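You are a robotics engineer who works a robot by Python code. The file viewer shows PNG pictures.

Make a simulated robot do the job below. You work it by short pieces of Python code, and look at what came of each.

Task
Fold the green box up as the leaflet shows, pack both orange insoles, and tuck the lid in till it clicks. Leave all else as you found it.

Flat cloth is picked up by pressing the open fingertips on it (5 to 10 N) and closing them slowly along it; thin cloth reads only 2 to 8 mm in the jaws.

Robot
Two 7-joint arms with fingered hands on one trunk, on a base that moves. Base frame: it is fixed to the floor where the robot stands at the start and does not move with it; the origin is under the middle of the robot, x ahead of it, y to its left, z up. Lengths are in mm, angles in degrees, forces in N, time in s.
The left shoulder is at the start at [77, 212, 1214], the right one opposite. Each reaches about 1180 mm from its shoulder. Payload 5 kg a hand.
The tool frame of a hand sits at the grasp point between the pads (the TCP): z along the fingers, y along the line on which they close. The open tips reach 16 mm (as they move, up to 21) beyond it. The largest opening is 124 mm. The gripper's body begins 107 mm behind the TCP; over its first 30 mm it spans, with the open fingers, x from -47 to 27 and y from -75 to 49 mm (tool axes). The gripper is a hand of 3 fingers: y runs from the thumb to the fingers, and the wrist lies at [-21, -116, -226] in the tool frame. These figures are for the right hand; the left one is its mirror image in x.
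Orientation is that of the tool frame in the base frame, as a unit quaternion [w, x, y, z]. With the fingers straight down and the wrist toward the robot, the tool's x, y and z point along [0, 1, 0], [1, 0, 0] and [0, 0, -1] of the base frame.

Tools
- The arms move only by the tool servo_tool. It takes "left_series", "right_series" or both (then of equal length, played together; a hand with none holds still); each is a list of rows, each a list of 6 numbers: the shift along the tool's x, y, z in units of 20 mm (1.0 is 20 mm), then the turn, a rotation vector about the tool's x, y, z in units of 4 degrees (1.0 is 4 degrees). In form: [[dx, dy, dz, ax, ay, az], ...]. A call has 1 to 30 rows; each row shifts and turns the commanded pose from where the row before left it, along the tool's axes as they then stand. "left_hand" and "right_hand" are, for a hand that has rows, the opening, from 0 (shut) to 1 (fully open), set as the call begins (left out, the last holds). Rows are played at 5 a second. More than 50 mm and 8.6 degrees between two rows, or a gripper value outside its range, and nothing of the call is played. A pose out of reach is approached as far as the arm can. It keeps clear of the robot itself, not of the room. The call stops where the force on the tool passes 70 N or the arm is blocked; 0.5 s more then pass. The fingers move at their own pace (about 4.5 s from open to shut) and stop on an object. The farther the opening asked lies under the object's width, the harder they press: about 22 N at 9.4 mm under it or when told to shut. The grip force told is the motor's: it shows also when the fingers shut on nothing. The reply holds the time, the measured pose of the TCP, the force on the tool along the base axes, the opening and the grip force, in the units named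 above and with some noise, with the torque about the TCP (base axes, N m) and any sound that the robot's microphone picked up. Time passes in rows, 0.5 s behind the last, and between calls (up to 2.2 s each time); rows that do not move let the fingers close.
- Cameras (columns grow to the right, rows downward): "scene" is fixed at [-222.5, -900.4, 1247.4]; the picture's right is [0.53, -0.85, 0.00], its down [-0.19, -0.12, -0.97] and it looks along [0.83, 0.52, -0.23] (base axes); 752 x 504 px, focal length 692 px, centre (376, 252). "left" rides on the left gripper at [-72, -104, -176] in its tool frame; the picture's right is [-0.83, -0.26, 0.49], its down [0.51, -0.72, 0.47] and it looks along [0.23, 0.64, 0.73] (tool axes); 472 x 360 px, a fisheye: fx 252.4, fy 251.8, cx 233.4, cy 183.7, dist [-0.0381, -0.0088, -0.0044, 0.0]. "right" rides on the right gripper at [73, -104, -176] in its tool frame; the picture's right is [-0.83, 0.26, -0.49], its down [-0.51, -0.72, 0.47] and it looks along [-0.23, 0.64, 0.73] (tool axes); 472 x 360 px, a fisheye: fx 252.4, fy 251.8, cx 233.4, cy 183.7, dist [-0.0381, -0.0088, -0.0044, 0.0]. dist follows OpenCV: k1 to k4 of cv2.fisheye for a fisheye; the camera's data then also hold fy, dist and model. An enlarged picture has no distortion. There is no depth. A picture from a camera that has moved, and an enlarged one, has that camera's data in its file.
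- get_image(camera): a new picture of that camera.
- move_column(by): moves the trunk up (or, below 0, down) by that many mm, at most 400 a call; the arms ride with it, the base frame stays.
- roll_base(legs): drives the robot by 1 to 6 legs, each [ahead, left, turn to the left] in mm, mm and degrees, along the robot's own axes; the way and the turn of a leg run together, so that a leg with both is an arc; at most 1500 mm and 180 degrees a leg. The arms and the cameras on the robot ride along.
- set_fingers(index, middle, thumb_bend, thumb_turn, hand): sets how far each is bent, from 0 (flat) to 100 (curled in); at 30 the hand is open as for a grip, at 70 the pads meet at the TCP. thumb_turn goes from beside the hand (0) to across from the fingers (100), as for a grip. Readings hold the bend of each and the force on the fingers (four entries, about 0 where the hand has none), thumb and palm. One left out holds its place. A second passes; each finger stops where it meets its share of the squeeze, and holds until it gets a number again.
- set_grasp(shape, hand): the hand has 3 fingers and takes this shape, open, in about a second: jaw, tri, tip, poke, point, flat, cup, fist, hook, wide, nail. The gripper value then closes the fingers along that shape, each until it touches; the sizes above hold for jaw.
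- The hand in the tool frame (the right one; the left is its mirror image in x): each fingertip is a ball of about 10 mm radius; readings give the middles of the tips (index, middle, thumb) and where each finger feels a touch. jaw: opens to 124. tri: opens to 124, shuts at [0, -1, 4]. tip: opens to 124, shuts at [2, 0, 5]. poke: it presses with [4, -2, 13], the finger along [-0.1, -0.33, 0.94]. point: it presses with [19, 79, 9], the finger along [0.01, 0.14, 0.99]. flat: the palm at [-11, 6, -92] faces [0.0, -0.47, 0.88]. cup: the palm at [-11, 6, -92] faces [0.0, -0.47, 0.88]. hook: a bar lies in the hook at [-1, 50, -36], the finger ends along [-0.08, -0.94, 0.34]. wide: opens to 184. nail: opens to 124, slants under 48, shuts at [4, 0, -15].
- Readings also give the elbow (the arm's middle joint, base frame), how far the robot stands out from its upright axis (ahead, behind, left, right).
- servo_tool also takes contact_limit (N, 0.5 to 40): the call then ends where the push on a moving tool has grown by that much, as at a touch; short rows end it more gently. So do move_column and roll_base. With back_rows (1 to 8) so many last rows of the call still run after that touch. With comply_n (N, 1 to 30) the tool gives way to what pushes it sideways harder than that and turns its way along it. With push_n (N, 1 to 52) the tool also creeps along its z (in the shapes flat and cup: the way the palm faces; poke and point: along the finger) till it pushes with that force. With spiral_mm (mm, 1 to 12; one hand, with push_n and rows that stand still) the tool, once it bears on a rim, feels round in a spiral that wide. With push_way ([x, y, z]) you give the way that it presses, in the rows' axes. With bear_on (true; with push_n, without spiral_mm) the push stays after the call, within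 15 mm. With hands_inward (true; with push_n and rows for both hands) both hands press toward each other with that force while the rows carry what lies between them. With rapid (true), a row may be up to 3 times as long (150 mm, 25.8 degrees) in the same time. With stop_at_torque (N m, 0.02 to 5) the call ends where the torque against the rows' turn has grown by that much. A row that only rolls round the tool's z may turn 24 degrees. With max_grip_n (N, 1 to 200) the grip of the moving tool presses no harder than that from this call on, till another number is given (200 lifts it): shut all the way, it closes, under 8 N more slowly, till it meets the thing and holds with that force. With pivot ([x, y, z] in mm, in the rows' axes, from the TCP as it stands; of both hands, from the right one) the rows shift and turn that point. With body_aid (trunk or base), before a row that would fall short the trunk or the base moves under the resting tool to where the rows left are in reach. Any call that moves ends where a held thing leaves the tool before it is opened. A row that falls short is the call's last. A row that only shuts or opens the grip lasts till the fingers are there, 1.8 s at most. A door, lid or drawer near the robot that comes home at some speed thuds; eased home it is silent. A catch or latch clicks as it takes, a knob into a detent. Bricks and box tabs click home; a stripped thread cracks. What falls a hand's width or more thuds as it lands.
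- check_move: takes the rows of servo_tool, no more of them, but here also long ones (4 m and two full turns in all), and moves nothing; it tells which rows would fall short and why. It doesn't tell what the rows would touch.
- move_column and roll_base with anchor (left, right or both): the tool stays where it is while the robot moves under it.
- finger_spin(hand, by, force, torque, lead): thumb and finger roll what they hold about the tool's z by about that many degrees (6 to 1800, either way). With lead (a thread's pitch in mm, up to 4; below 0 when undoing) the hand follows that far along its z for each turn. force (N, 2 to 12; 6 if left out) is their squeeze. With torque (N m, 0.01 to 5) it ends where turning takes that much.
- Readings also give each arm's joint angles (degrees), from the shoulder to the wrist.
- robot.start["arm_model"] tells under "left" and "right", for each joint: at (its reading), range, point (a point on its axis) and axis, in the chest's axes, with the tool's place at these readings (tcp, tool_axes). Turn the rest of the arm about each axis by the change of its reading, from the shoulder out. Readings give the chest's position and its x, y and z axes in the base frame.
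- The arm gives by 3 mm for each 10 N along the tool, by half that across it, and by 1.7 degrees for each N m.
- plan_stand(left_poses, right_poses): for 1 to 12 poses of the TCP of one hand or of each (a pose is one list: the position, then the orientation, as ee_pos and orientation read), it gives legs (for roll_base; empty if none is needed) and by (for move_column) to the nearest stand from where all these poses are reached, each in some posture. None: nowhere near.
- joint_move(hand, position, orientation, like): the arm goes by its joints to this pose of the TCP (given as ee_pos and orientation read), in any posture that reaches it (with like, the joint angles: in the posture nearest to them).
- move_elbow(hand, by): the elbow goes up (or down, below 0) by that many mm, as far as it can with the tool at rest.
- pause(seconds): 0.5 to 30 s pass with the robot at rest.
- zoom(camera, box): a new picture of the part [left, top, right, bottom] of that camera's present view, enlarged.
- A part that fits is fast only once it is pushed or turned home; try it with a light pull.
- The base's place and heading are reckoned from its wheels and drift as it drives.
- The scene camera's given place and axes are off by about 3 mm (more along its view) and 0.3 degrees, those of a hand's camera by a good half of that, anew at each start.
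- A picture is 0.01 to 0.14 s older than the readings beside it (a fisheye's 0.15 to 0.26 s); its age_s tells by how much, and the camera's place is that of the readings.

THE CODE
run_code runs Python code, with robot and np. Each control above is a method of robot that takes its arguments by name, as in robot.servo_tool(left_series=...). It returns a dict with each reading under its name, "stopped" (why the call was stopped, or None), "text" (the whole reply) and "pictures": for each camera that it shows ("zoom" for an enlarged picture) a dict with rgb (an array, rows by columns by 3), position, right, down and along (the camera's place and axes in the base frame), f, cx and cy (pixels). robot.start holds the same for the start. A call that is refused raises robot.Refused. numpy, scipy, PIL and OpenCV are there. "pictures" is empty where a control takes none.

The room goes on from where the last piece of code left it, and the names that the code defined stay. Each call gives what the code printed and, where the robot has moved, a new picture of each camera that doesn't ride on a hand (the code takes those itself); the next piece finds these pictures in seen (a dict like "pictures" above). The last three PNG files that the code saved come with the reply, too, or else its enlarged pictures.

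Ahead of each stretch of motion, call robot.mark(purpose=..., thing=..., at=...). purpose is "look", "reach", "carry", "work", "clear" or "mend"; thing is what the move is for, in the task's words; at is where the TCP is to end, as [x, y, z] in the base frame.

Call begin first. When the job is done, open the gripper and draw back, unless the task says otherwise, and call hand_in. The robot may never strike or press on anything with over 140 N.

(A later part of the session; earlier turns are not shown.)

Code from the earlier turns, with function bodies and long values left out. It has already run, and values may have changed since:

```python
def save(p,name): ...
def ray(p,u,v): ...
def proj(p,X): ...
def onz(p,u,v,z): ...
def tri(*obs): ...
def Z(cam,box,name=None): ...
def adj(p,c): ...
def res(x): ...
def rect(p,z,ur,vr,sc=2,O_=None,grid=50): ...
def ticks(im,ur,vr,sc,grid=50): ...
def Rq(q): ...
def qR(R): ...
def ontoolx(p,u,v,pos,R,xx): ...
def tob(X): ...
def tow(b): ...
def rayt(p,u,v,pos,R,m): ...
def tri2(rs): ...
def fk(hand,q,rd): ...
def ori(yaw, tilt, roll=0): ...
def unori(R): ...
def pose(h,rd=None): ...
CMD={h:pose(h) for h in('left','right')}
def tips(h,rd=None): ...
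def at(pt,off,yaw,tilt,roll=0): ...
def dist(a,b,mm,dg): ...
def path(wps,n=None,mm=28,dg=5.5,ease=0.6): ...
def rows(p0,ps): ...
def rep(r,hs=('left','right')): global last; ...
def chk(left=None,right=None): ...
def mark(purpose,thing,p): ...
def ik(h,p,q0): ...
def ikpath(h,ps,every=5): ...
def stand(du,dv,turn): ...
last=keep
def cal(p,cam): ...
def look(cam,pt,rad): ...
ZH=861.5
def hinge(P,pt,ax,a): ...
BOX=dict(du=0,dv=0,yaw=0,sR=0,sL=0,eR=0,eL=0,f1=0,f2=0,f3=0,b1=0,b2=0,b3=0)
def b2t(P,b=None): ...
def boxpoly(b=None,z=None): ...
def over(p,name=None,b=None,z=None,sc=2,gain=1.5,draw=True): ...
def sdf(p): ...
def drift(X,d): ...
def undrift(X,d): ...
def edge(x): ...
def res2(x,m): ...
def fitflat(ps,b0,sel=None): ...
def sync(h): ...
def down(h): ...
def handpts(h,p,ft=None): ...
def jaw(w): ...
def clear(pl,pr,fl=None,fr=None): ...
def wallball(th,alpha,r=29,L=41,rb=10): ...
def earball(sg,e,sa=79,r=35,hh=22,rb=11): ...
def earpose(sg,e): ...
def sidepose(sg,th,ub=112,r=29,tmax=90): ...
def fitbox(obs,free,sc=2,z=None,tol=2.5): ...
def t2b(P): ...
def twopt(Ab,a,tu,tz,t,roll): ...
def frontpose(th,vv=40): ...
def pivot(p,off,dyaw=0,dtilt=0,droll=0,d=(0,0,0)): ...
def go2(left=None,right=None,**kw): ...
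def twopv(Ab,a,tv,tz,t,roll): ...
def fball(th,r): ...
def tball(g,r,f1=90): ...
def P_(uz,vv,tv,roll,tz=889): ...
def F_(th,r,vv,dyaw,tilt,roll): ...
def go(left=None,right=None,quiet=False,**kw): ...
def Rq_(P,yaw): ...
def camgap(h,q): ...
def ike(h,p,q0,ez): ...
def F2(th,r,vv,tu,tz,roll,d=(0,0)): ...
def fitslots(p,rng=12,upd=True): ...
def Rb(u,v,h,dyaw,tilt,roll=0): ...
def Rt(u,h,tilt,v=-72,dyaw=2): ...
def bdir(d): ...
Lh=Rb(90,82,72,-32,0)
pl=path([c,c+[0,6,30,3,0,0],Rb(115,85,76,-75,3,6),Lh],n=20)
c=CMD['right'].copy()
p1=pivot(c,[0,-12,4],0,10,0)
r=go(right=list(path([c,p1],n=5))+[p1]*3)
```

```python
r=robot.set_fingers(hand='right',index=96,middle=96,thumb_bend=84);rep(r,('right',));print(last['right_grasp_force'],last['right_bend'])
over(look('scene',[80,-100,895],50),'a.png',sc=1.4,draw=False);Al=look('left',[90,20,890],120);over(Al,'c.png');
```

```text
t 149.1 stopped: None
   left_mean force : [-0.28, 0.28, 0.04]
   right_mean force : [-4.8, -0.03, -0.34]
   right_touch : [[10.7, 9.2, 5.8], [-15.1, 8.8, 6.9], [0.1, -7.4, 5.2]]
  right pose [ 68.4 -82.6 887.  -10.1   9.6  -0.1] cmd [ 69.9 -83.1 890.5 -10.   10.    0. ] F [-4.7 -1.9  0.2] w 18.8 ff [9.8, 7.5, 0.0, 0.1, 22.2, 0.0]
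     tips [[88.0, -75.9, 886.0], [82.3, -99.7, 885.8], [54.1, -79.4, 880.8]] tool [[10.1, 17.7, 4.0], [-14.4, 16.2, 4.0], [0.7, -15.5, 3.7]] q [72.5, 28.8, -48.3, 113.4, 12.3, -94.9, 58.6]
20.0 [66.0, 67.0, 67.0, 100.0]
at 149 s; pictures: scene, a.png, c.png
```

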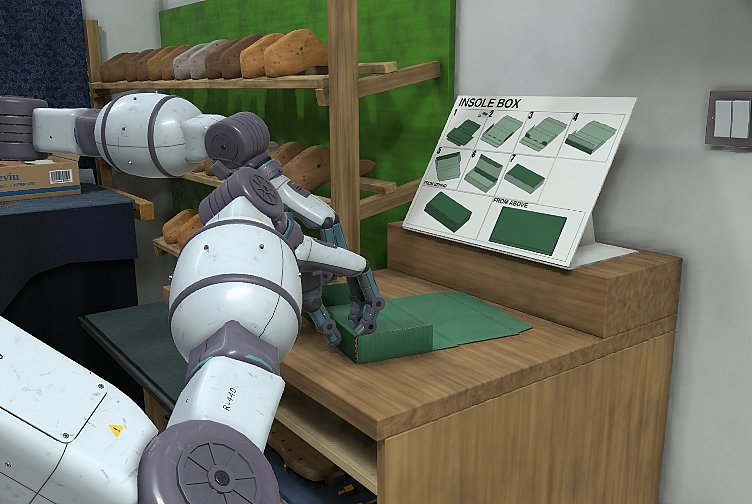

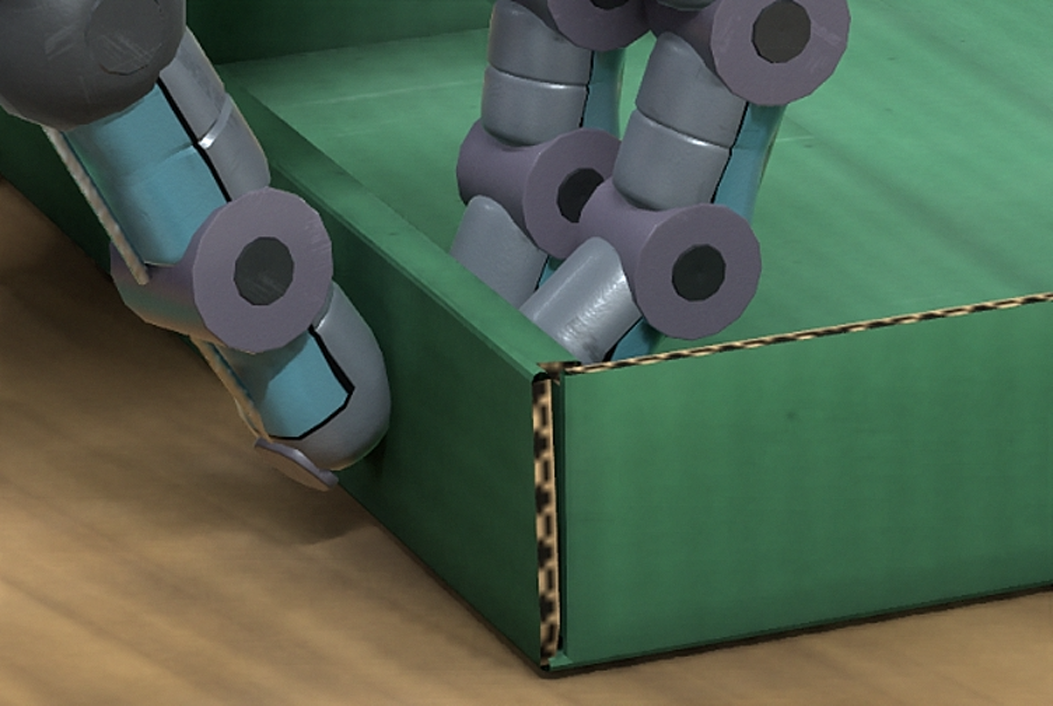

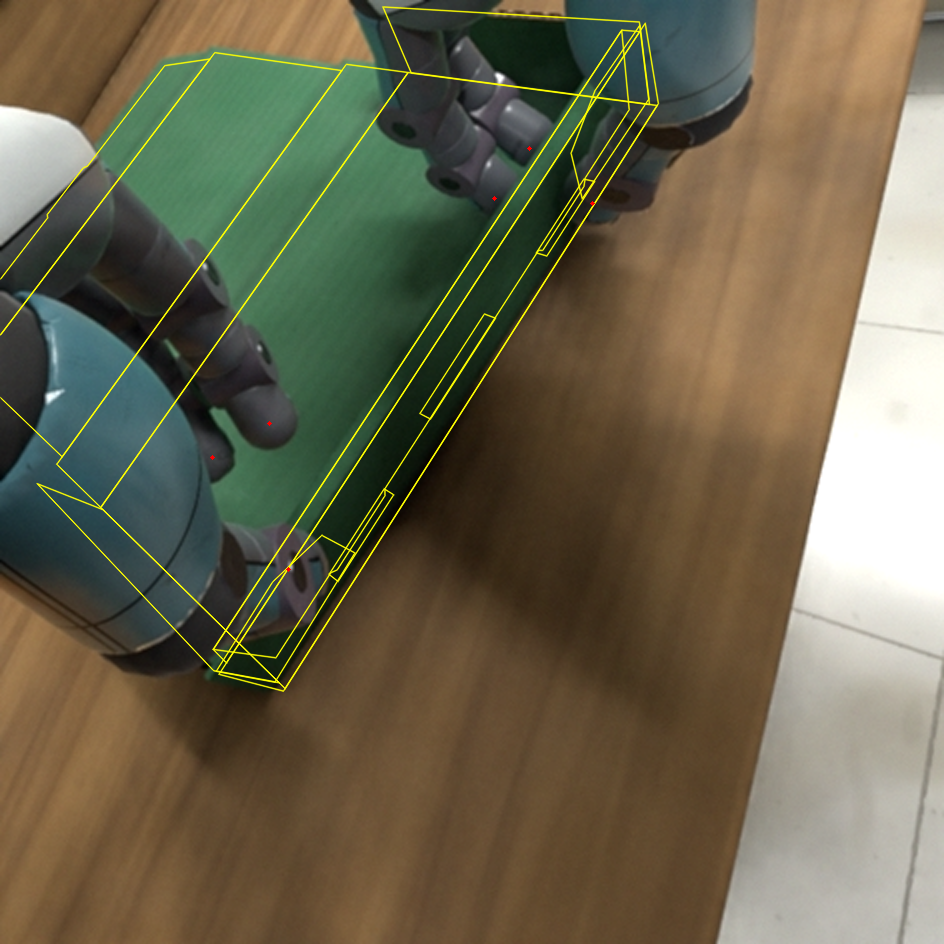

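```python
BOX.update(du=-8.6,yaw=-11.3)
Lq=at(b2t([120,76,ZH+17]),[0,25,5],BOX['yaw']-3,-14)
print(Lq,t2b(Lq[:3]+np.array([[-8,25,5],[15,25,5],[0,-26,4]])@ori(*Lq[3:]).T),clear(Lq,pose('right')))
pl=path([CMD['left'],Lq+[0,0,40,-3,2,0],Lq+[0,0,14,0,0,0],Lq],n=12)
print(min(clear(p,pose('right'))[0] for p in pl));chk(left=pl)
mark('reach','inner front wall of the green box',Lq)
p1=CMD['right']+[-1.5,0,-2.5,0,0,0]
go2(left=pl,right=path([CMD['right'],p1],n=12),lh=31/124);print(t2b(tips('left')))
over(look('scene',[90,-20,895],90),'a.png',sc=1.4,draw=False);over(look('right',[100,50,890],60),'b.png');
```

```text
[104.5  60.1 889.4 -14.3 -14.    0. ] [[119.6  68.  878.5]
 [120.8  91.  878.5]
 [ 70.8  78.6 891.8]] (32, 13, 11)
32
every row is in reach
left fingertips at the last pose, as now bent (base frame): [[679.0, -233.0, 880.0], [692.0, -214.0, 880.0], [648.0, -202.0, 892.0]]
t 152.0 stopped: None
   right_touch : [[10.3, 10.9, 5.2], [-14.2, 8.9, 6.8], [-0.4, -6.9, 4.1]]
   left joints allow a turn about the tool's z of : [140.0, -150.0]
   right joints allow a turn about the tool's z of : [30.0, -230.0]
t 152.0 stopped: None
   right_touch : [[10.3, 10.9, 5.2], [-14.2, 8.9, 6.8], [-0.4, -6.9, 4.1]]
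   left joints allow a turn about the tool's z of : [140.0, -150.0]
   right joints allow a turn about the tool's z of : [30.0, -230.0]
  left pose [103.2  59.1 890.4 -14.4 -13.8  -0.1] cmd [104.5  60.1 889.4 -14.3 -14.    0. ] F [-0.5 -0.8  1.4] w 30.5 ff [0.0, 0.1, 0.0, 0.0, 0.0, 0.1]
     tips [[123.1, 45.1, 879.0], [129.3, 68.8, 879.5], [76.9, 65.1, 893.3]] tool [[-8.5, 24.9, 5.7], [15.9, 24.8, 5.1], [-0.7, -26.8, 3.6]] q [113.3, 34.7, -91.4, 93.1, 68.0, -69.5, 48.6]
  right pose [ 68.7 -84.  887.2 -10.    9.7  -0.1] cmd [ 68.4 -83.1 888.  -10.   10.    0. ] F [0.6 1.  2.2] w 18.5 ff [11.9, 9.4, 0.0, 0.0, 21.0, 0.1]
     tips [[87.8, -77.2, 885.4], [82.6, -101.1, 886.0], [54.4, -80.8, 880.9]] tool [[10.0, 17.1, 4.7], [-14.4, 16.2, 4.0], [0.7, -15.5, 3.7]] q [72.2, 28.9, -48.2, 113.7, 12.2, -94.7, 58.6]
[[118.2  66.2 879. ]
 [119.5  90.5 879.5]
 [ 68.9  76.7 893.3]]
at 152 s; pictures: scene, a.png, b.png
```

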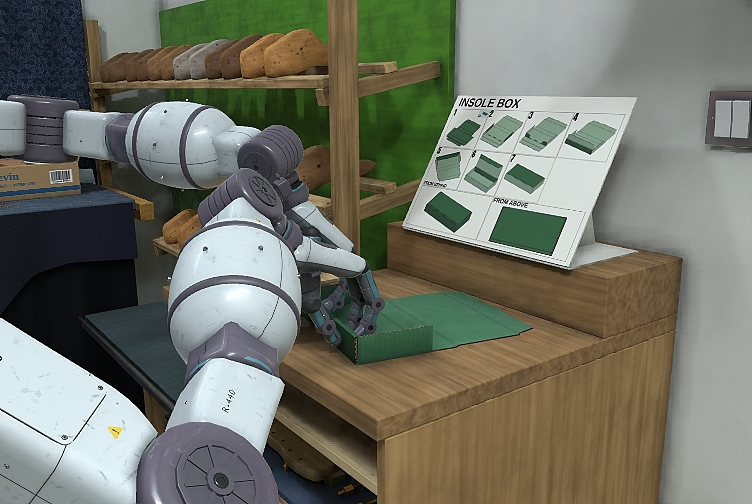

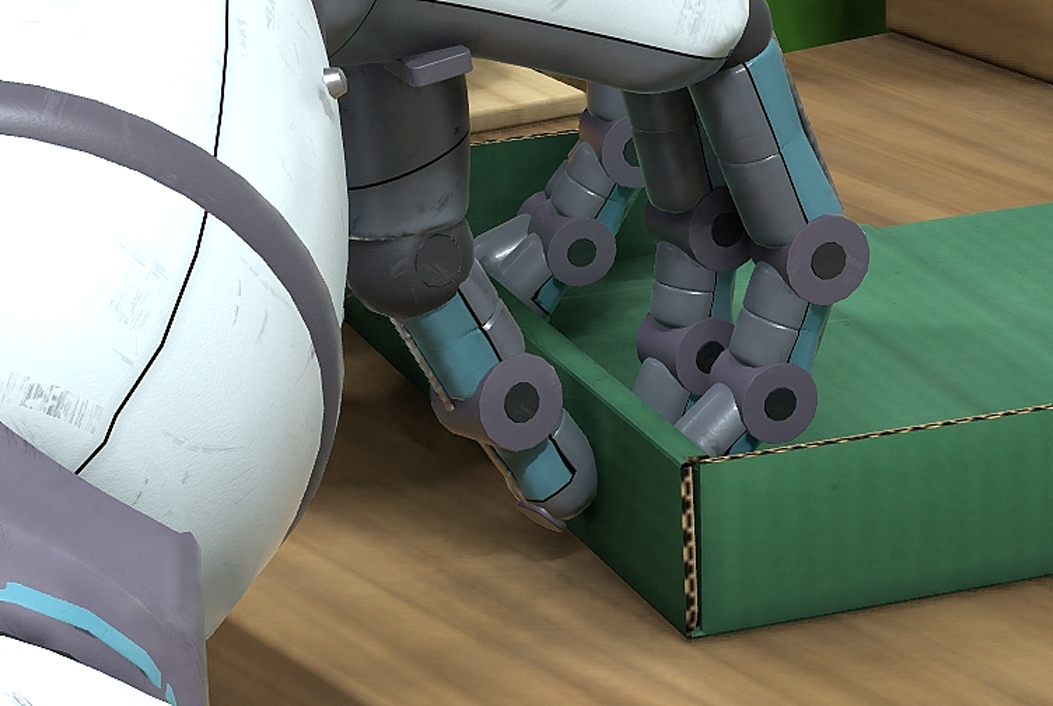

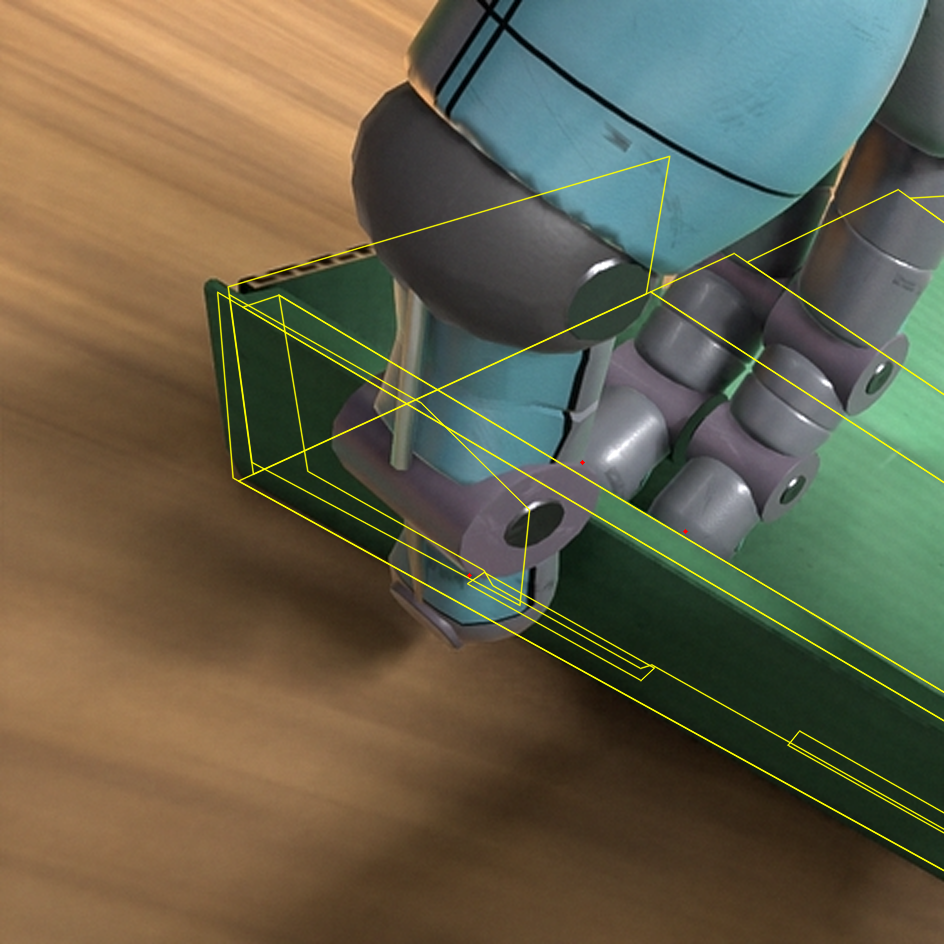

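```python
mark('work','inner front wall of the green box',CMD['left'])
r=robot.set_fingers(hand='left',index=96,middle=96,thumb_bend=82);rep(r);print(last['left_grasp_force'],last['left_bend'],last['right_grasp_force'],last['right_bend'])
print(t2b(tips('left')),t2b(tips('right')))
over(look('scene',[90,-20,895],90),'a.png',sc=1.4,draw=False);over(look('right',[100,50,890],60),'b.png');
```

```text
t 153.2 stopped: None
   left_mean force : [1.0, 1.07, 0.6]
   left_touch : [[-17.3, 10.8, 12.3], [9.6, 8.1, 9.9], [-1.5, -12.6, 1.6]]
   right_mean force : [-0.21, -0.73, 2.51]
   right_touch : [[10.6, 10.3, 5.2], [-14.5, 8.6, 5.3], [0.6, -6.3, 4.6]]
  left pose [106.1  59.4 891.2 -14.1 -13.4   0.2] cmd [104.5  60.1 889.4 -14.3 -14.    0. ] F [1.8 1.4 0.8] w 19.7 ff [12.4, 9.8, 0.1, 0.0, 21.8, 0.0]
     tips [[114.7, 44.4, 886.1], [121.1, 71.1, 888.2], [86.0, 61.7, 893.0]] tool [[-12.4, 12.8, 2.2], [15.0, 12.0, 0.3], [-2.6, -20.0, 2.9]] q [113.4, 34.8, -91.5, 93.5, 67.2, -69.5, 49.3]
  right pose [ 66.7 -83.8 887.2 -10.1   9.7  -0.1] cmd [ 68.4 -83.1 888.  -10.   10.    0. ] F [-0.9 -1.1  2.6] w 18.4 ff [11.0, 9.1, 0.0, 0.0, 20.4, 0.0]
     tips [[85.9, -77.1, 885.4], [80.6, -100.9, 886.0], [52.4, -80.6, 880.9]] tool [[10.0, 17.1, 4.7], [-14.4, 16.2, 4.0], [0.7, -15.5, 3.7]] q [72.2, 29.0, -48.2, 113.7, 12.2, -94.8, 58.6]
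22.3 [70.0, 70.0, 64.0, 100.0] 20.2 [66.0, 67.0, 67.0, 100.0]
[[110.   63.8 886.1]
 [111.   91.2 888.2]
 [ 78.5  75.2 893. ]] [[105.5 -61.  885.4]
 [105.1 -85.4 886. ]
 [ 73.4 -71.  880.9]]
at 153 s; pictures: scene, a.png, b.png
```

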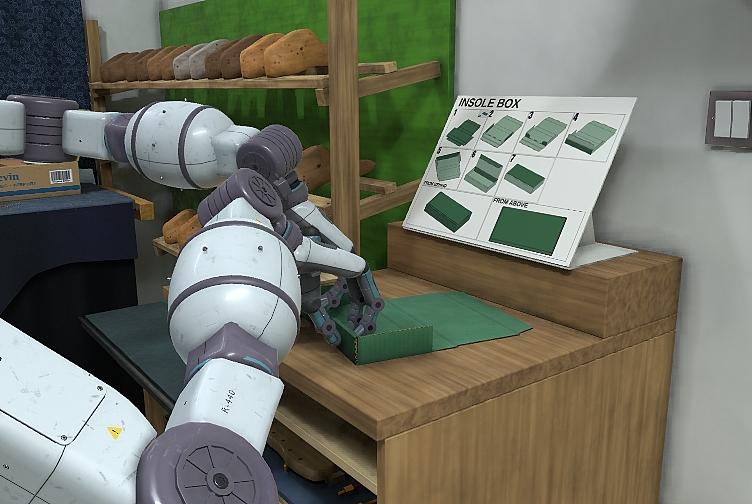

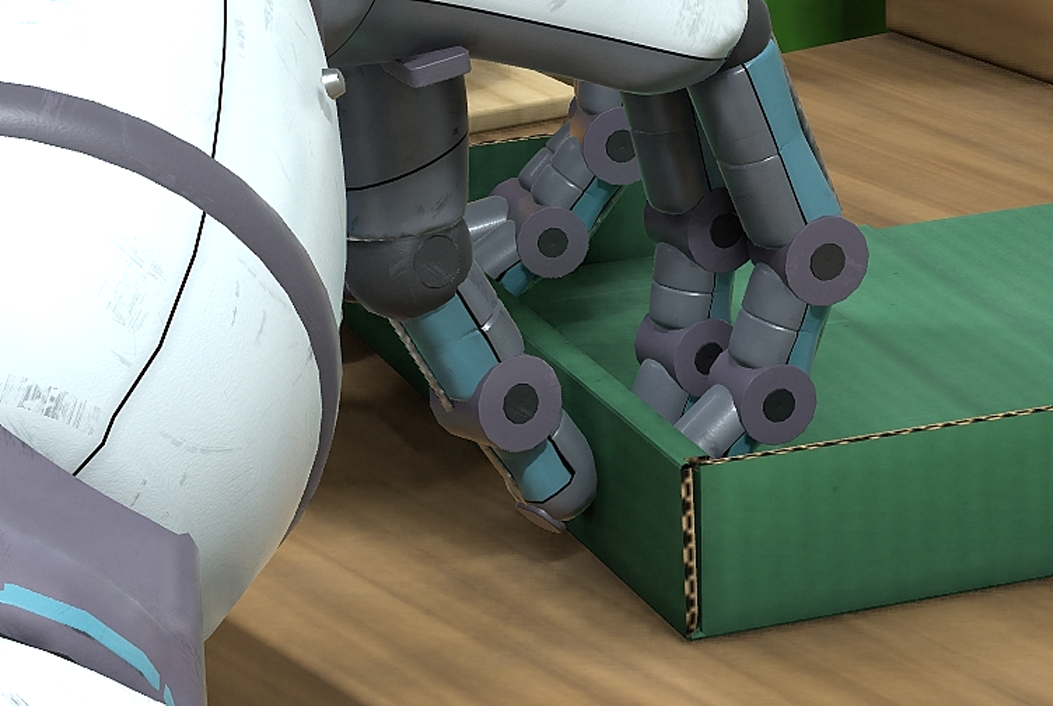

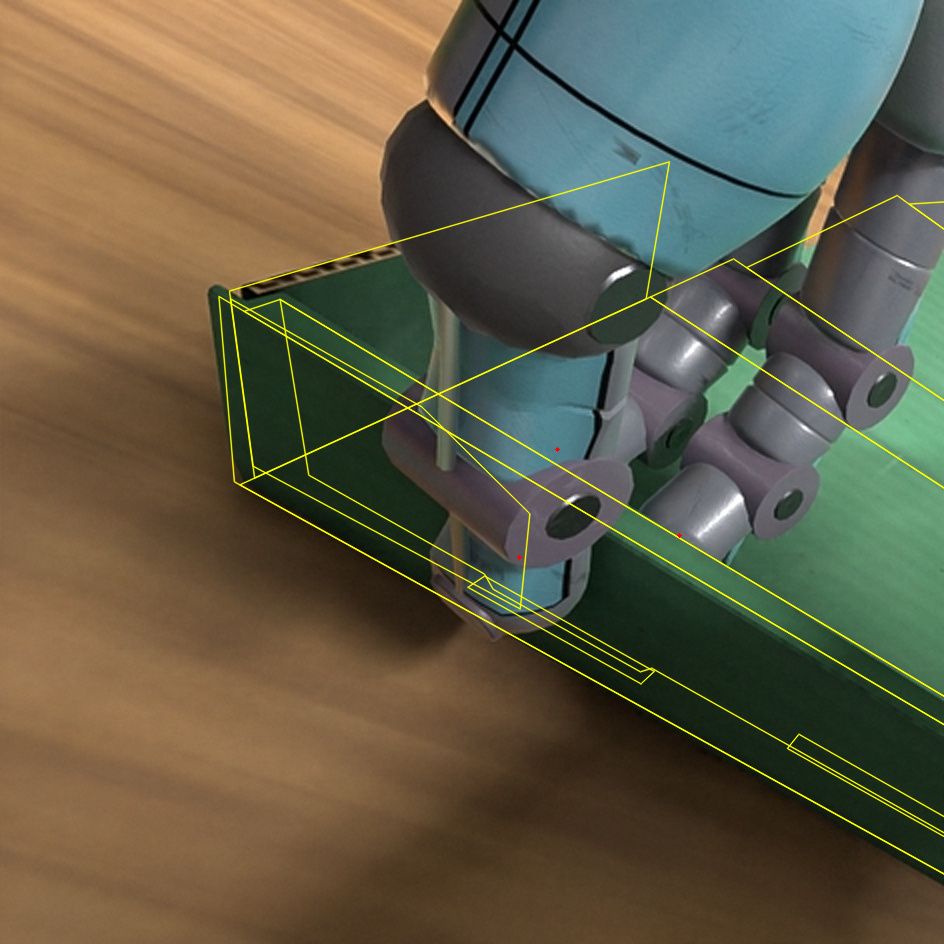

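```python
c=CMD['left'].copy();p1=c+bdir([-4,-2,-5])
go2(left=[c,c]+list(path([c,p1],n=3)),lh=34/124);print(t2b(tips('left')))
r=robot.set_fingers(hand='left',index=92,middle=92,thumb_bend=86);rep(r);print(last['left_grasp_force'],last['left_bend'],last['right_grasp_force'],last['right_bend'])
print(t2b(tips('left')),t2b(tips('right')))
over(look('scene',[80,-100,895],50),'a.png',sc=1.4,draw=False);over(look('right',[100,50,890],60),'b.png');
```

```text
t 155.5 stopped: None
   right_touch : [[10.6, 9.7, 6.3], [-15.3, 9.2, 4.4], [0.2, -7.3, 3.7]]
   left joints allow a turn about the tool's z of : [140.0, -150.0]
t 155.5 stopped: None
   right_touch : [[10.6, 9.7, 6.3], [-15.3, 9.2, 4.4], [0.2, -7.3, 3.7]]
   left joints allow a turn about the tool's z of : [140.0, -150.0]
  left pose [100.4  58.3 886.5 -14.3 -13.9   0.1] cmd [100.2  58.9 884.4 -14.3 -14.    0. ] F [0.2 0.6 0.1] w 35.1 ff [0.0, 0.0, 0.0, 0.0, 0.0, 0.1]
     tips [[121.4, 45.2, 875.9], [128.4, 67.8, 874.8], [72.8, 65.9, 889.8]] tool [[-7.6, 25.4, 4.6], [16.0, 26.9, 5.4], [0.5, -28.6, 3.7]] q [113.0, 34.8, -91.5, 93.7, 67.4, -69.7, 49.3]
  right pose [ 66.8 -83.8 887.2 -10.    9.7  -0.1] cmd [ 68.4 -83.1 888.  -10.   10.    0. ] F [-1.2 -0.3  1.9] w 18.4 ff [11.1, 9.0, 0.1, 0.0, 20.4, 0.0]
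     tips [[85.9, -77.0, 885.4], [80.7, -100.9, 886.0], [52.5, -80.6, 880.9]] tool [[10.0, 17.1, 4.7], [-14.4, 16.2, 4.0], [0.7, -15.5, 3.7]] q [72.2, 29.0, -48.2, 113.7, 12.2, -94.7, 58.6]
[[116.4  65.9 875.9]
 [118.9  89.4 874.8]
 [ 64.7  76.7 889.8]]
t 156.3 stopped: None
   left_mean force : [0.83, 1.18, -0.27]
   left_touch : [[-13.5, 11.0, 7.0], [9.2, 13.4, 12.7], [-2.0, -10.1, -0.2]]
   right_mean force : [-1.18, -0.51, 2.25]
   right_touch : [[9.7, 8.2, 5.4], [-15.1, 7.8, 4.2], [-0.8, -6.0, 3.9]]
  left pose [101.1  59.5 886.1 -14.2 -13.6   0.1] cmd [100.2  58.9 884.4 -14.3 -14.    0. ] F [-0.4  3.3  0.5] w 19.4 ff [10.1, 7.4, 0.1, 0.0, 18.9, 0.1]
     tips [[113.9, 43.2, 880.8], [121.5, 69.9, 879.7], [84.8, 61.6, 887.7]] tool [[-12.6, 17.2, 1.3], [15.1, 18.3, 2.2], [-1.9, -16.2, 2.3]] q [112.9, 35.0, -91.6, 94.0, 66.8, -69.5, 49.7]
  right pose [ 66.9 -83.7 887.3 -10.    9.7  -0.1] cmd [ 68.4 -83.1 888.  -10.   10.    0. ] F [-0.6 -2.   2.3] w 16.4 ff [10.3, 8.2, 0.0, 0.0, 17.5, 0.1]
     tips [[85.1, -77.2, 885.8], [79.6, -101.7, 886.6], [53.2, -81.3, 881.7]] tool [[9.5, 16.3, 4.3], [-15.6, 15.3, 3.4], [0.0, -14.6, 3.2]] q [72.2, 29.0, -48.2, 113.7, 12.2, -94.7, 58.6]
18.0 [68.0, 67.0, 64.0, 100.0] 18.0 [67.0, 68.0, 67.0, 100.0]
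[[109.5  62.5 880.8]
 [111.7  90.1 879.7]
 [ 77.4  74.8 887.7]] [[104.8 -61.3 885.8]
 [104.2 -86.4 886.6]
 [ 74.4 -71.5 881.7]]
at 157 s; pictures: scene, a.png, b.png
```

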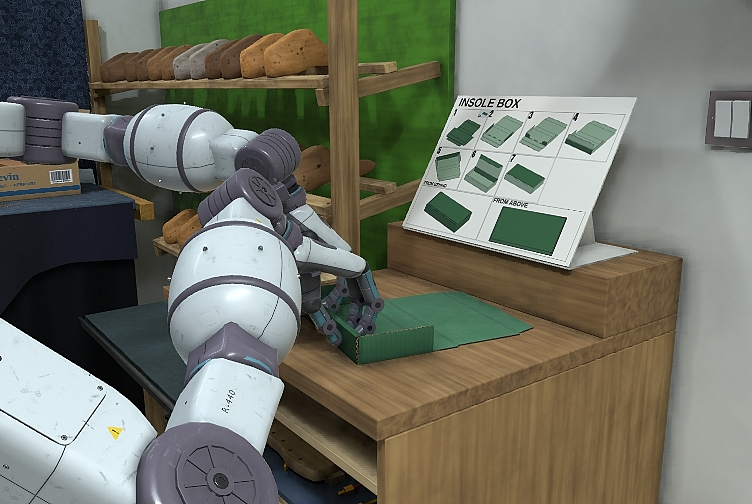

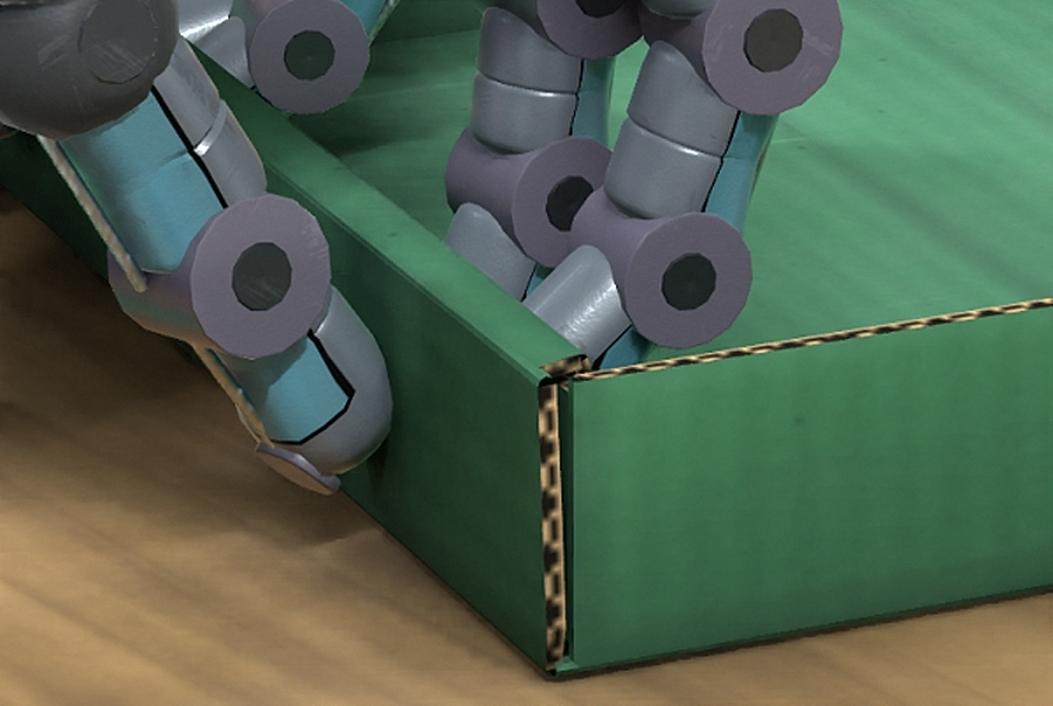

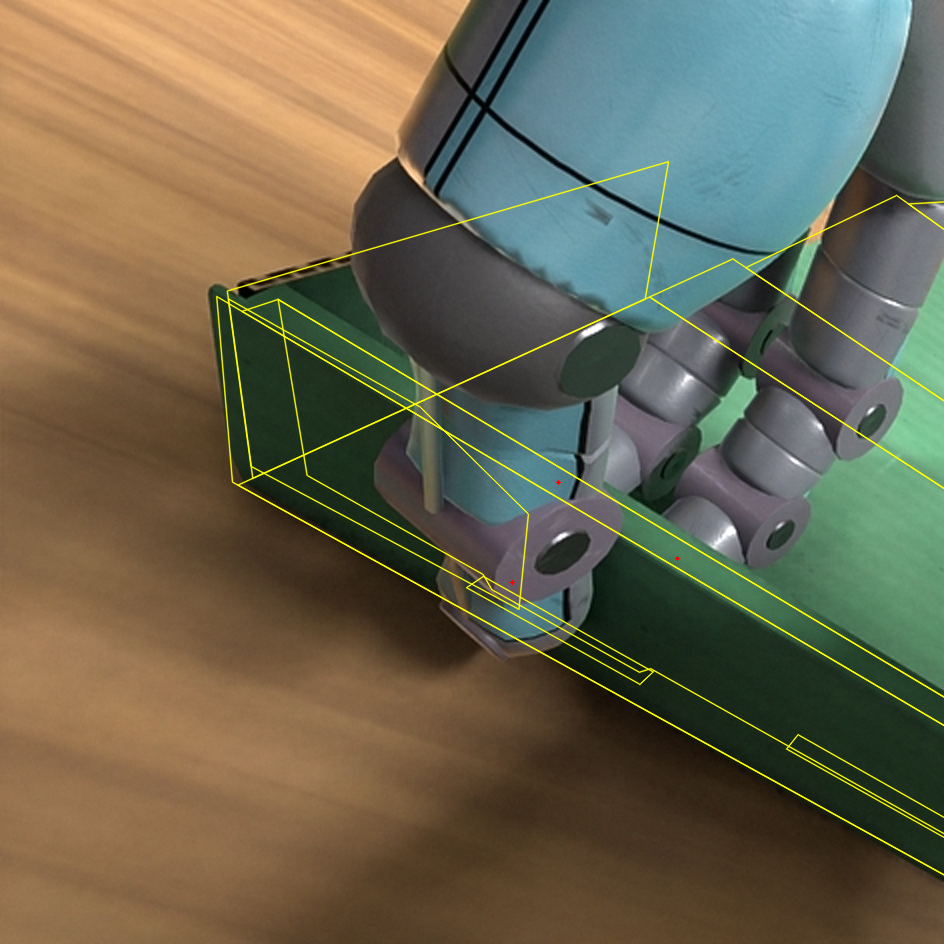

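```python
r=robot.set_fingers(hand='left',index=100,middle=100,thumb_bend=94);rep(r);print(last['left_grasp_force'],last['left_bend'],last['right_grasp_force'],last['right_bend'])
print(t2b(tips('left')),t2b(tips('right')))
over(look('scene',[80,-100,895],50),'a.png',sc=1.4,draw=False);
```

```text
t 157.4 stopped: None
   left_mean force : [0.88, -0.34, 1.16]
   left_touch : [[-10.1, 6.8, 3.4], [11.8, 7.9, 9.3], [-0.1, -10.7, 1.4]]
   right_mean force : [-0.91, -0.21, 1.88]
   right_touch : [[9.3, 8.1, 4.6], [-14.9, 7.2, 3.1], [-0.1, -5.8, 3.6]]
  left pose [100.5  57.1 887.6 -14.4 -13.7  -0. ] cmd [100.2  58.9 884.4 -14.3 -14.    0. ] F [ 1.1 -1.4  2.5] w 16.4 ff [5.9, 5.5, 0.1, 0.0, 10.9, 0.0]
     tips [[109.2, 44.0, 883.6], [116.6, 69.7, 884.4], [83.4, 61.4, 887.1]] tool [[-10.5, 12.3, 1.1], [16.2, 12.9, 0.1], [-0.1, -17.0, 4.7]] q [113.0, 34.8, -91.5, 93.8, 67.4, -69.7, 49.4]
  right pose [ 66.8 -83.6 886.8 -10.    9.7  -0.1] cmd [ 68.4 -83.1 888.  -10.   10.    0. ] F [0.4 0.1 1.1] w 15.0 ff [9.4, 8.2, 0.1, 0.0, 17.5, 0.0]
     tips [[83.1, -76.3, 885.8], [77.7, -99.6, 886.6], [53.1, -81.2, 881.2]] tool [[10.0, 14.5, 3.5], [-13.9, 13.3, 2.5], [0.0, -14.6, 3.2]] q [72.2, 28.9, -48.2, 113.7, 12.1, -94.7, 58.6]
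10.8 [71.0, 71.0, 68.0, 100.0] 17.5 [68.0, 68.0, 67.0, 100.0]
[[104.7  62.3 883.6]
 [107.   89.  884.4]
 [ 76.   74.3 887.1]] [[102.7 -60.8 885.8]
 [101.9 -84.7 886.6]
 [ 74.2 -71.4 881.2]]
at 157 s; pictures: scene, a.png
```

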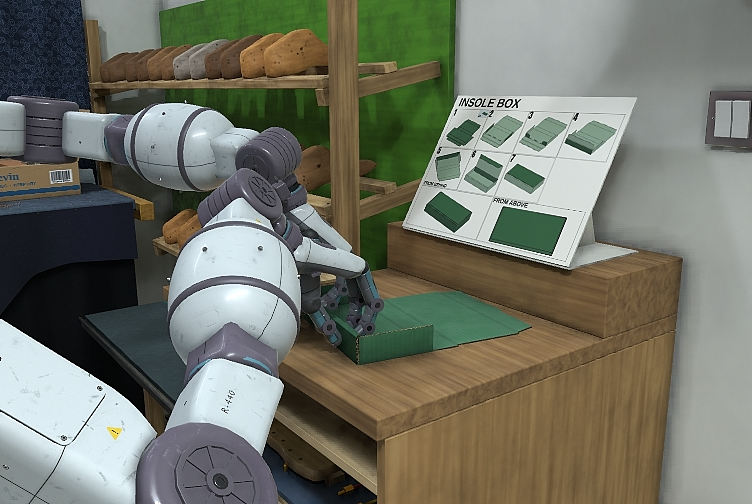

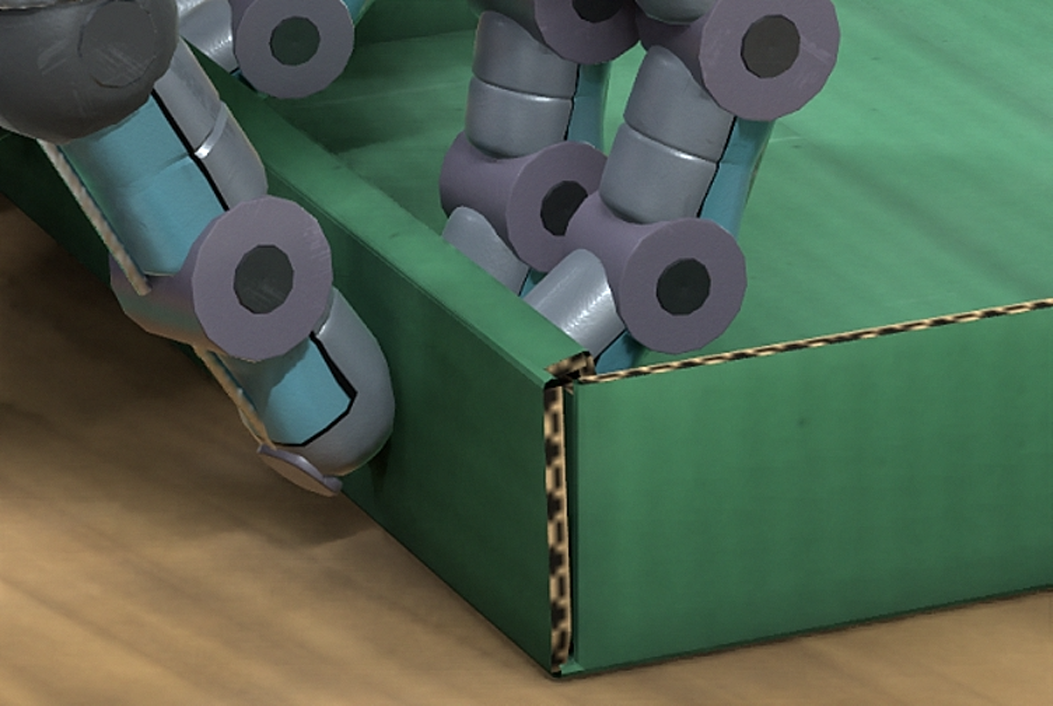

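```python
r=robot.pause(seconds=2);rep(r);print(last['left_grasp_force'],last['left_bend'],last['right_grasp_force'],last['right_bend'])
print(t2b(tips('left')),t2b(tips('right')))
over(look('scene',[80,-100,895],50),'a.png',sc=1.4,draw=False);
```

```text
t 159.4 stopped: None
   left_mean force : [0.41, -1.71, 2.88]
   left_touch : [[-9.9, 5.9, 4.1], [12.7, 6.7, 9.0], [0.3, -10.3, 0.7]]
   right_mean force : [-0.73, 0.57, 1.07]
   right_touch : [[10.0, 8.8, 4.4], [-15.2, 6.8, 2.7], [0.2, -5.8, 4.1]]
  left pose [100.5  57.1 887.6 -14.4 -13.7  -0. ] cmd [100.2  58.9 884.4 -14.3 -14.    0. ] F [ 0.7 -2.2  2.7] w 16.6 ff [5.9, 5.3, 0.1, 0.0, 11.0, 0.0]
     tips [[109.4, 46.0, 883.1], [116.6, 69.7, 884.4], [82.9, 61.3, 886.7]] tool [[-8.5, 12.1, 1.7], [16.2, 12.9, 0.1], [-0.3, -17.3, 5.2]] q [113.1, 34.8, -91.5, 93.8, 67.4, -69.7, 49.4]
  right pose [ 66.8 -83.6 886.8 -10.    9.7  -0.1] cmd [ 68.4 -83.1 888.  -10.   10.    0. ] F [-0.6  0.4  1.1] w 15.0 ff [9.3, 8.0, 0.0, 0.0, 17.6, 0.0]
     tips [[83.1, -76.3, 885.8], [77.7, -99.6, 886.6], [53.1, -81.2, 881.2]] tool [[10.0, 14.5, 3.5], [-13.9, 13.3, 2.5], [0.0, -14.6, 3.2]] q [72.2, 28.9, -48.2, 113.7, 12.1, -94.7, 58.6]
11.2 [71.0, 71.0, 68.0, 100.0] 17.9 [68.0, 68.0, 67.0, 100.0]
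[[104.5  64.4 883.1]
 [107.   89.  884.4]
 [ 75.6  74.1 886.7]] [[102.7 -60.8 885.8]
 [101.9 -84.7 886.6]
 [ 74.2 -71.4 881.2]]
at 159 s; pictures: scene, a.png
```

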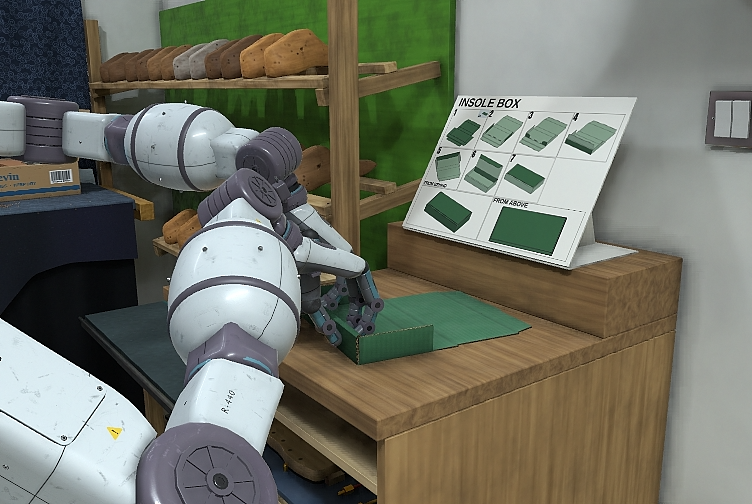

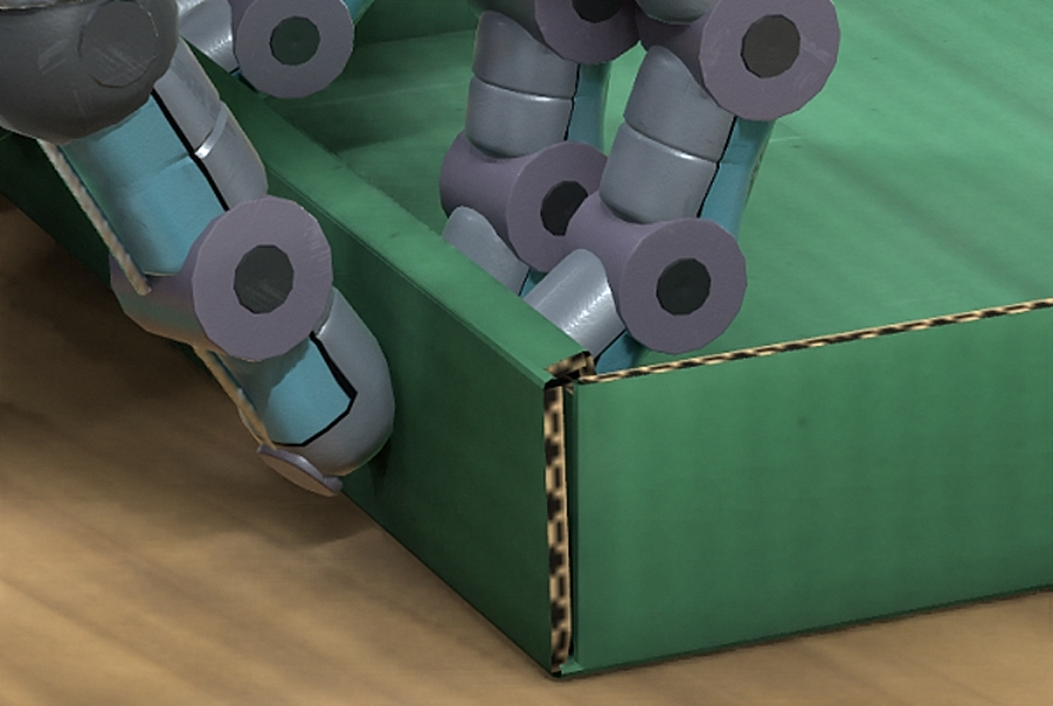

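```python
def brief():
    print('grip',last['left_grasp_force'],last['left_bend'],last['right_grasp_force'],last['right_bend']);print(t2b(tips('left')).ravel(),t2b(tips('right')).ravel())
r=robot.set_fingers(hand='right',index=100,middle=100,thumb_bend=94);rep(r,());brief()
r=robot.set_fingers(hand='left',index=100,middle=100,thumb_bend=96);rep(r);brief()
over(look('scene',[80,-100,895],50),'a.png',sc=1.4,draw=False);
```

```text
t 160.3 stopped: None
   left_mean force : [0.22, -1.45, 2.86]
   left_touch : [[-10.3, 5.5, 4.7], [13.3, 6.9, 8.8], [1.1, -10.2, 1.0]]
   right_mean force : [0.43, 0.57, 0.96]
   right_touch : [[9.2, 6.5, 3.7], [-15.7, 7.3, 2.7], [0.3, -7.0, 3.6]]
grip 10.7 [71.0, 71.0, 68.0, 100.0] 18.5 [69.0, 69.0, 67.0, 100.0]
[104.5  64.4 883.1 107.1  88.5 885.6  75.6  74.1 886.7] [103.  -61.1 884.2 102.4 -86.3 885.7  74.6 -71.2 881.2]
t 161.2 stopped: None
   left_mean force : [-0.71, 0.31, 1.9]
   left_touch : [[-9.8, 4.7, 1.0], [9.8, 4.2, 5.1], [-1.5, -5.8, 1.3]]
   right_mean force : [-0.15, 0.34, 0.79]
   right_touch : [[10.0, 4.9, 1.8], [-15.0, 5.1, 1.1], [-0.2, -5.1, 3.7]]
  left pose [ 99.8  58.5 885.9 -14.4 -13.8   0. ] cmd [100.2  58.9 884.4 -14.3 -14.    0. ] F [-2.8  0.3  1.9] w 11.3 ff [8.9, 7.7, 0.1, 0.0, 17.7, 0.0]
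     tips [[106.9, 45.9, 883.5], [113.7, 70.0, 885.8], [85.5, 60.8, 886.5]] tool [[-10.5, 10.3, -0.1], [14.5, 10.3, -2.4], [-1.4, -14.1, 2.9]] q [113.0, 34.8, -91.5, 93.8, 67.3, -69.7, 49.4]
  right pose [ 66.7 -83.2 886.  -10.    9.5  -0.1] cmd [ 68.4 -83.1 888.  -10.   10.    0. ] F [-0.8  0.9 -0.2] w 11.4 ff [8.8, 7.8, 0.0, 0.0, 17.7, 0.1]
     tips [[81.3, -75.0, 884.7], [75.7, -100.8, 886.3], [55.8, -81.6, 881.1]] tool [[10.6, 12.6, 3.4], [-15.8, 11.8, 1.7], [-0.3, -11.7, 3.0]] q [72.1, 28.9, -48.2, 113.6, 12.3, -94.7, 58.6]
grip 17.2 [71.0, 72.0, 68.0, 100.0] 16.9 [70.0, 70.0, 68.0, 100.0]
[102.1  63.7 883.5 104.   88.7 885.8  78.2  74.1 886.5] [100.7 -59.8 884.7 100.2 -86.2 886.3  76.9 -71.3 881.1]
at 161 s; pictures: scene, a.png
```

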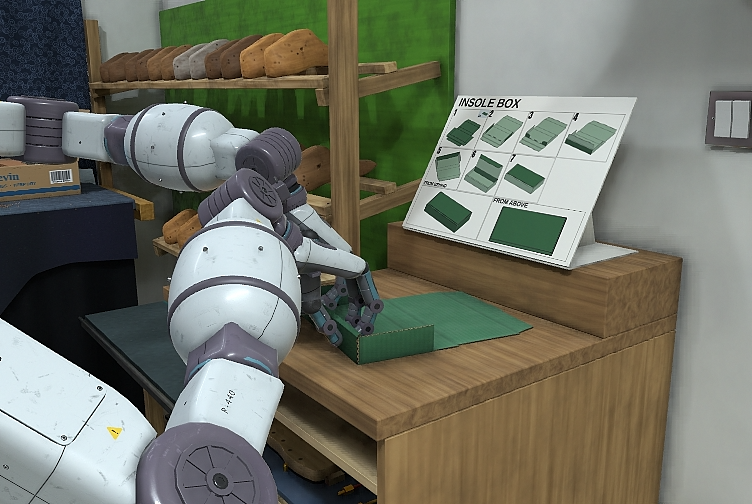

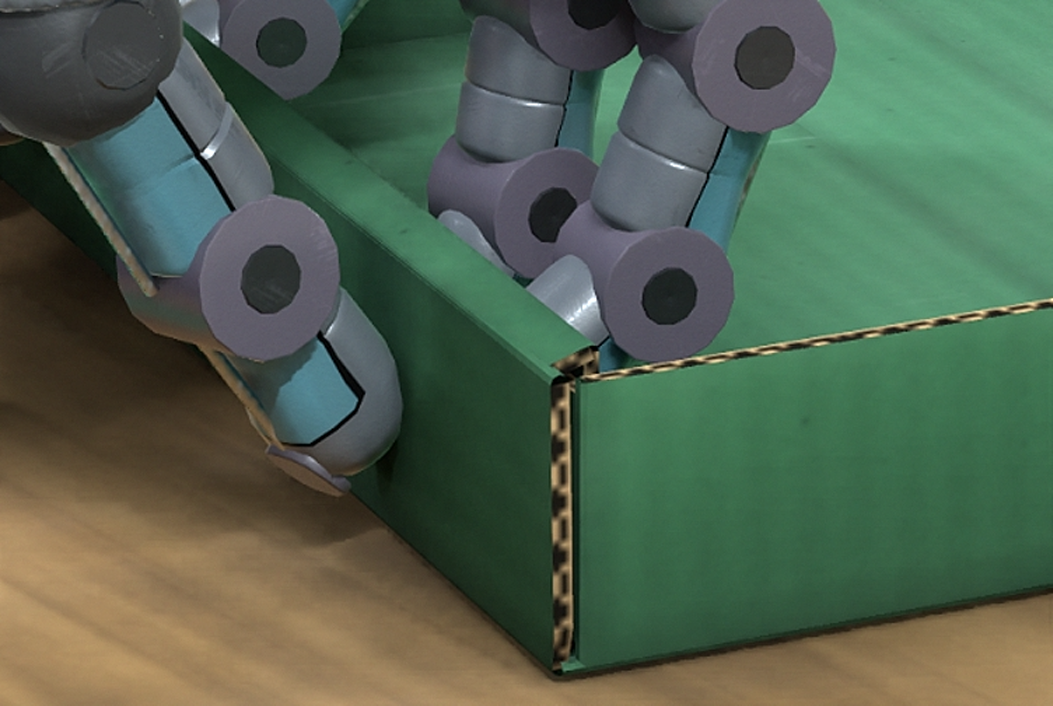

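```python
import inspect
print(BOX); print(CMD)
print(pose('left'),pose('right'))
print(tips('left'),tips('right'))
```

```text
{'du': -8.6, 'dv': -26, 'yaw': -11.3, 'sR': 88, 'sL': 88, 'eR': 90, 'eL': 90, 'f1': 91, 'f2': 88, 'f3': 90, 'b1': 0, 'b2': 0, 'b3': 0}
{'left': array([100.2,  58.9, 884.4, -14.3, -14. ,   0. ]), 'right': array([ 68.4, -83.1, 888. , -10. ,  10. ,   0. ])}
[ 99.8  58.5 885.9 -14.4 -13.8   0. ] [ 66.7 -83.2 886.  -10.    9.5  -0.1]
[[106.9  45.9 883.5]
 [113.7  70.  885.8]
 [ 85.5  60.8 886.5]] [[  81.3  -75.   884.7]
 [  75.7 -100.8  886.3]
 [  55.8  -81.6  881.1]]
at 161 s; pictures: none, as the robot has not moved
```

```python
ps=look('scene',b2t([90,0,890]),200); save(ps,'a.png')
pl=robot.get_image(camera='left')['pictures']['left']; pr=robot.get_image(camera='right')['pictures']['right']
over(cal(pl,'left'),'b.png',draw=False); over(cal(pr,'right'),'c.png',draw=False)
print([t2b(t).round(1) for t in tips('left')]); print([t2b(t).round(1) for t in tips('right')])
```

```text
[array([102.1,  63.7, 883.5]), array([104. ,  88.7, 885.8]), array([ 78.2,  74.1, 886.5])]
[array([100.7, -59.8, 884.7]), array([100.2, -86.2, 886.3]), array([ 76.9, -71.3, 881.1])]
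at 161 s; pictures: a.png, b.png, c.png
```

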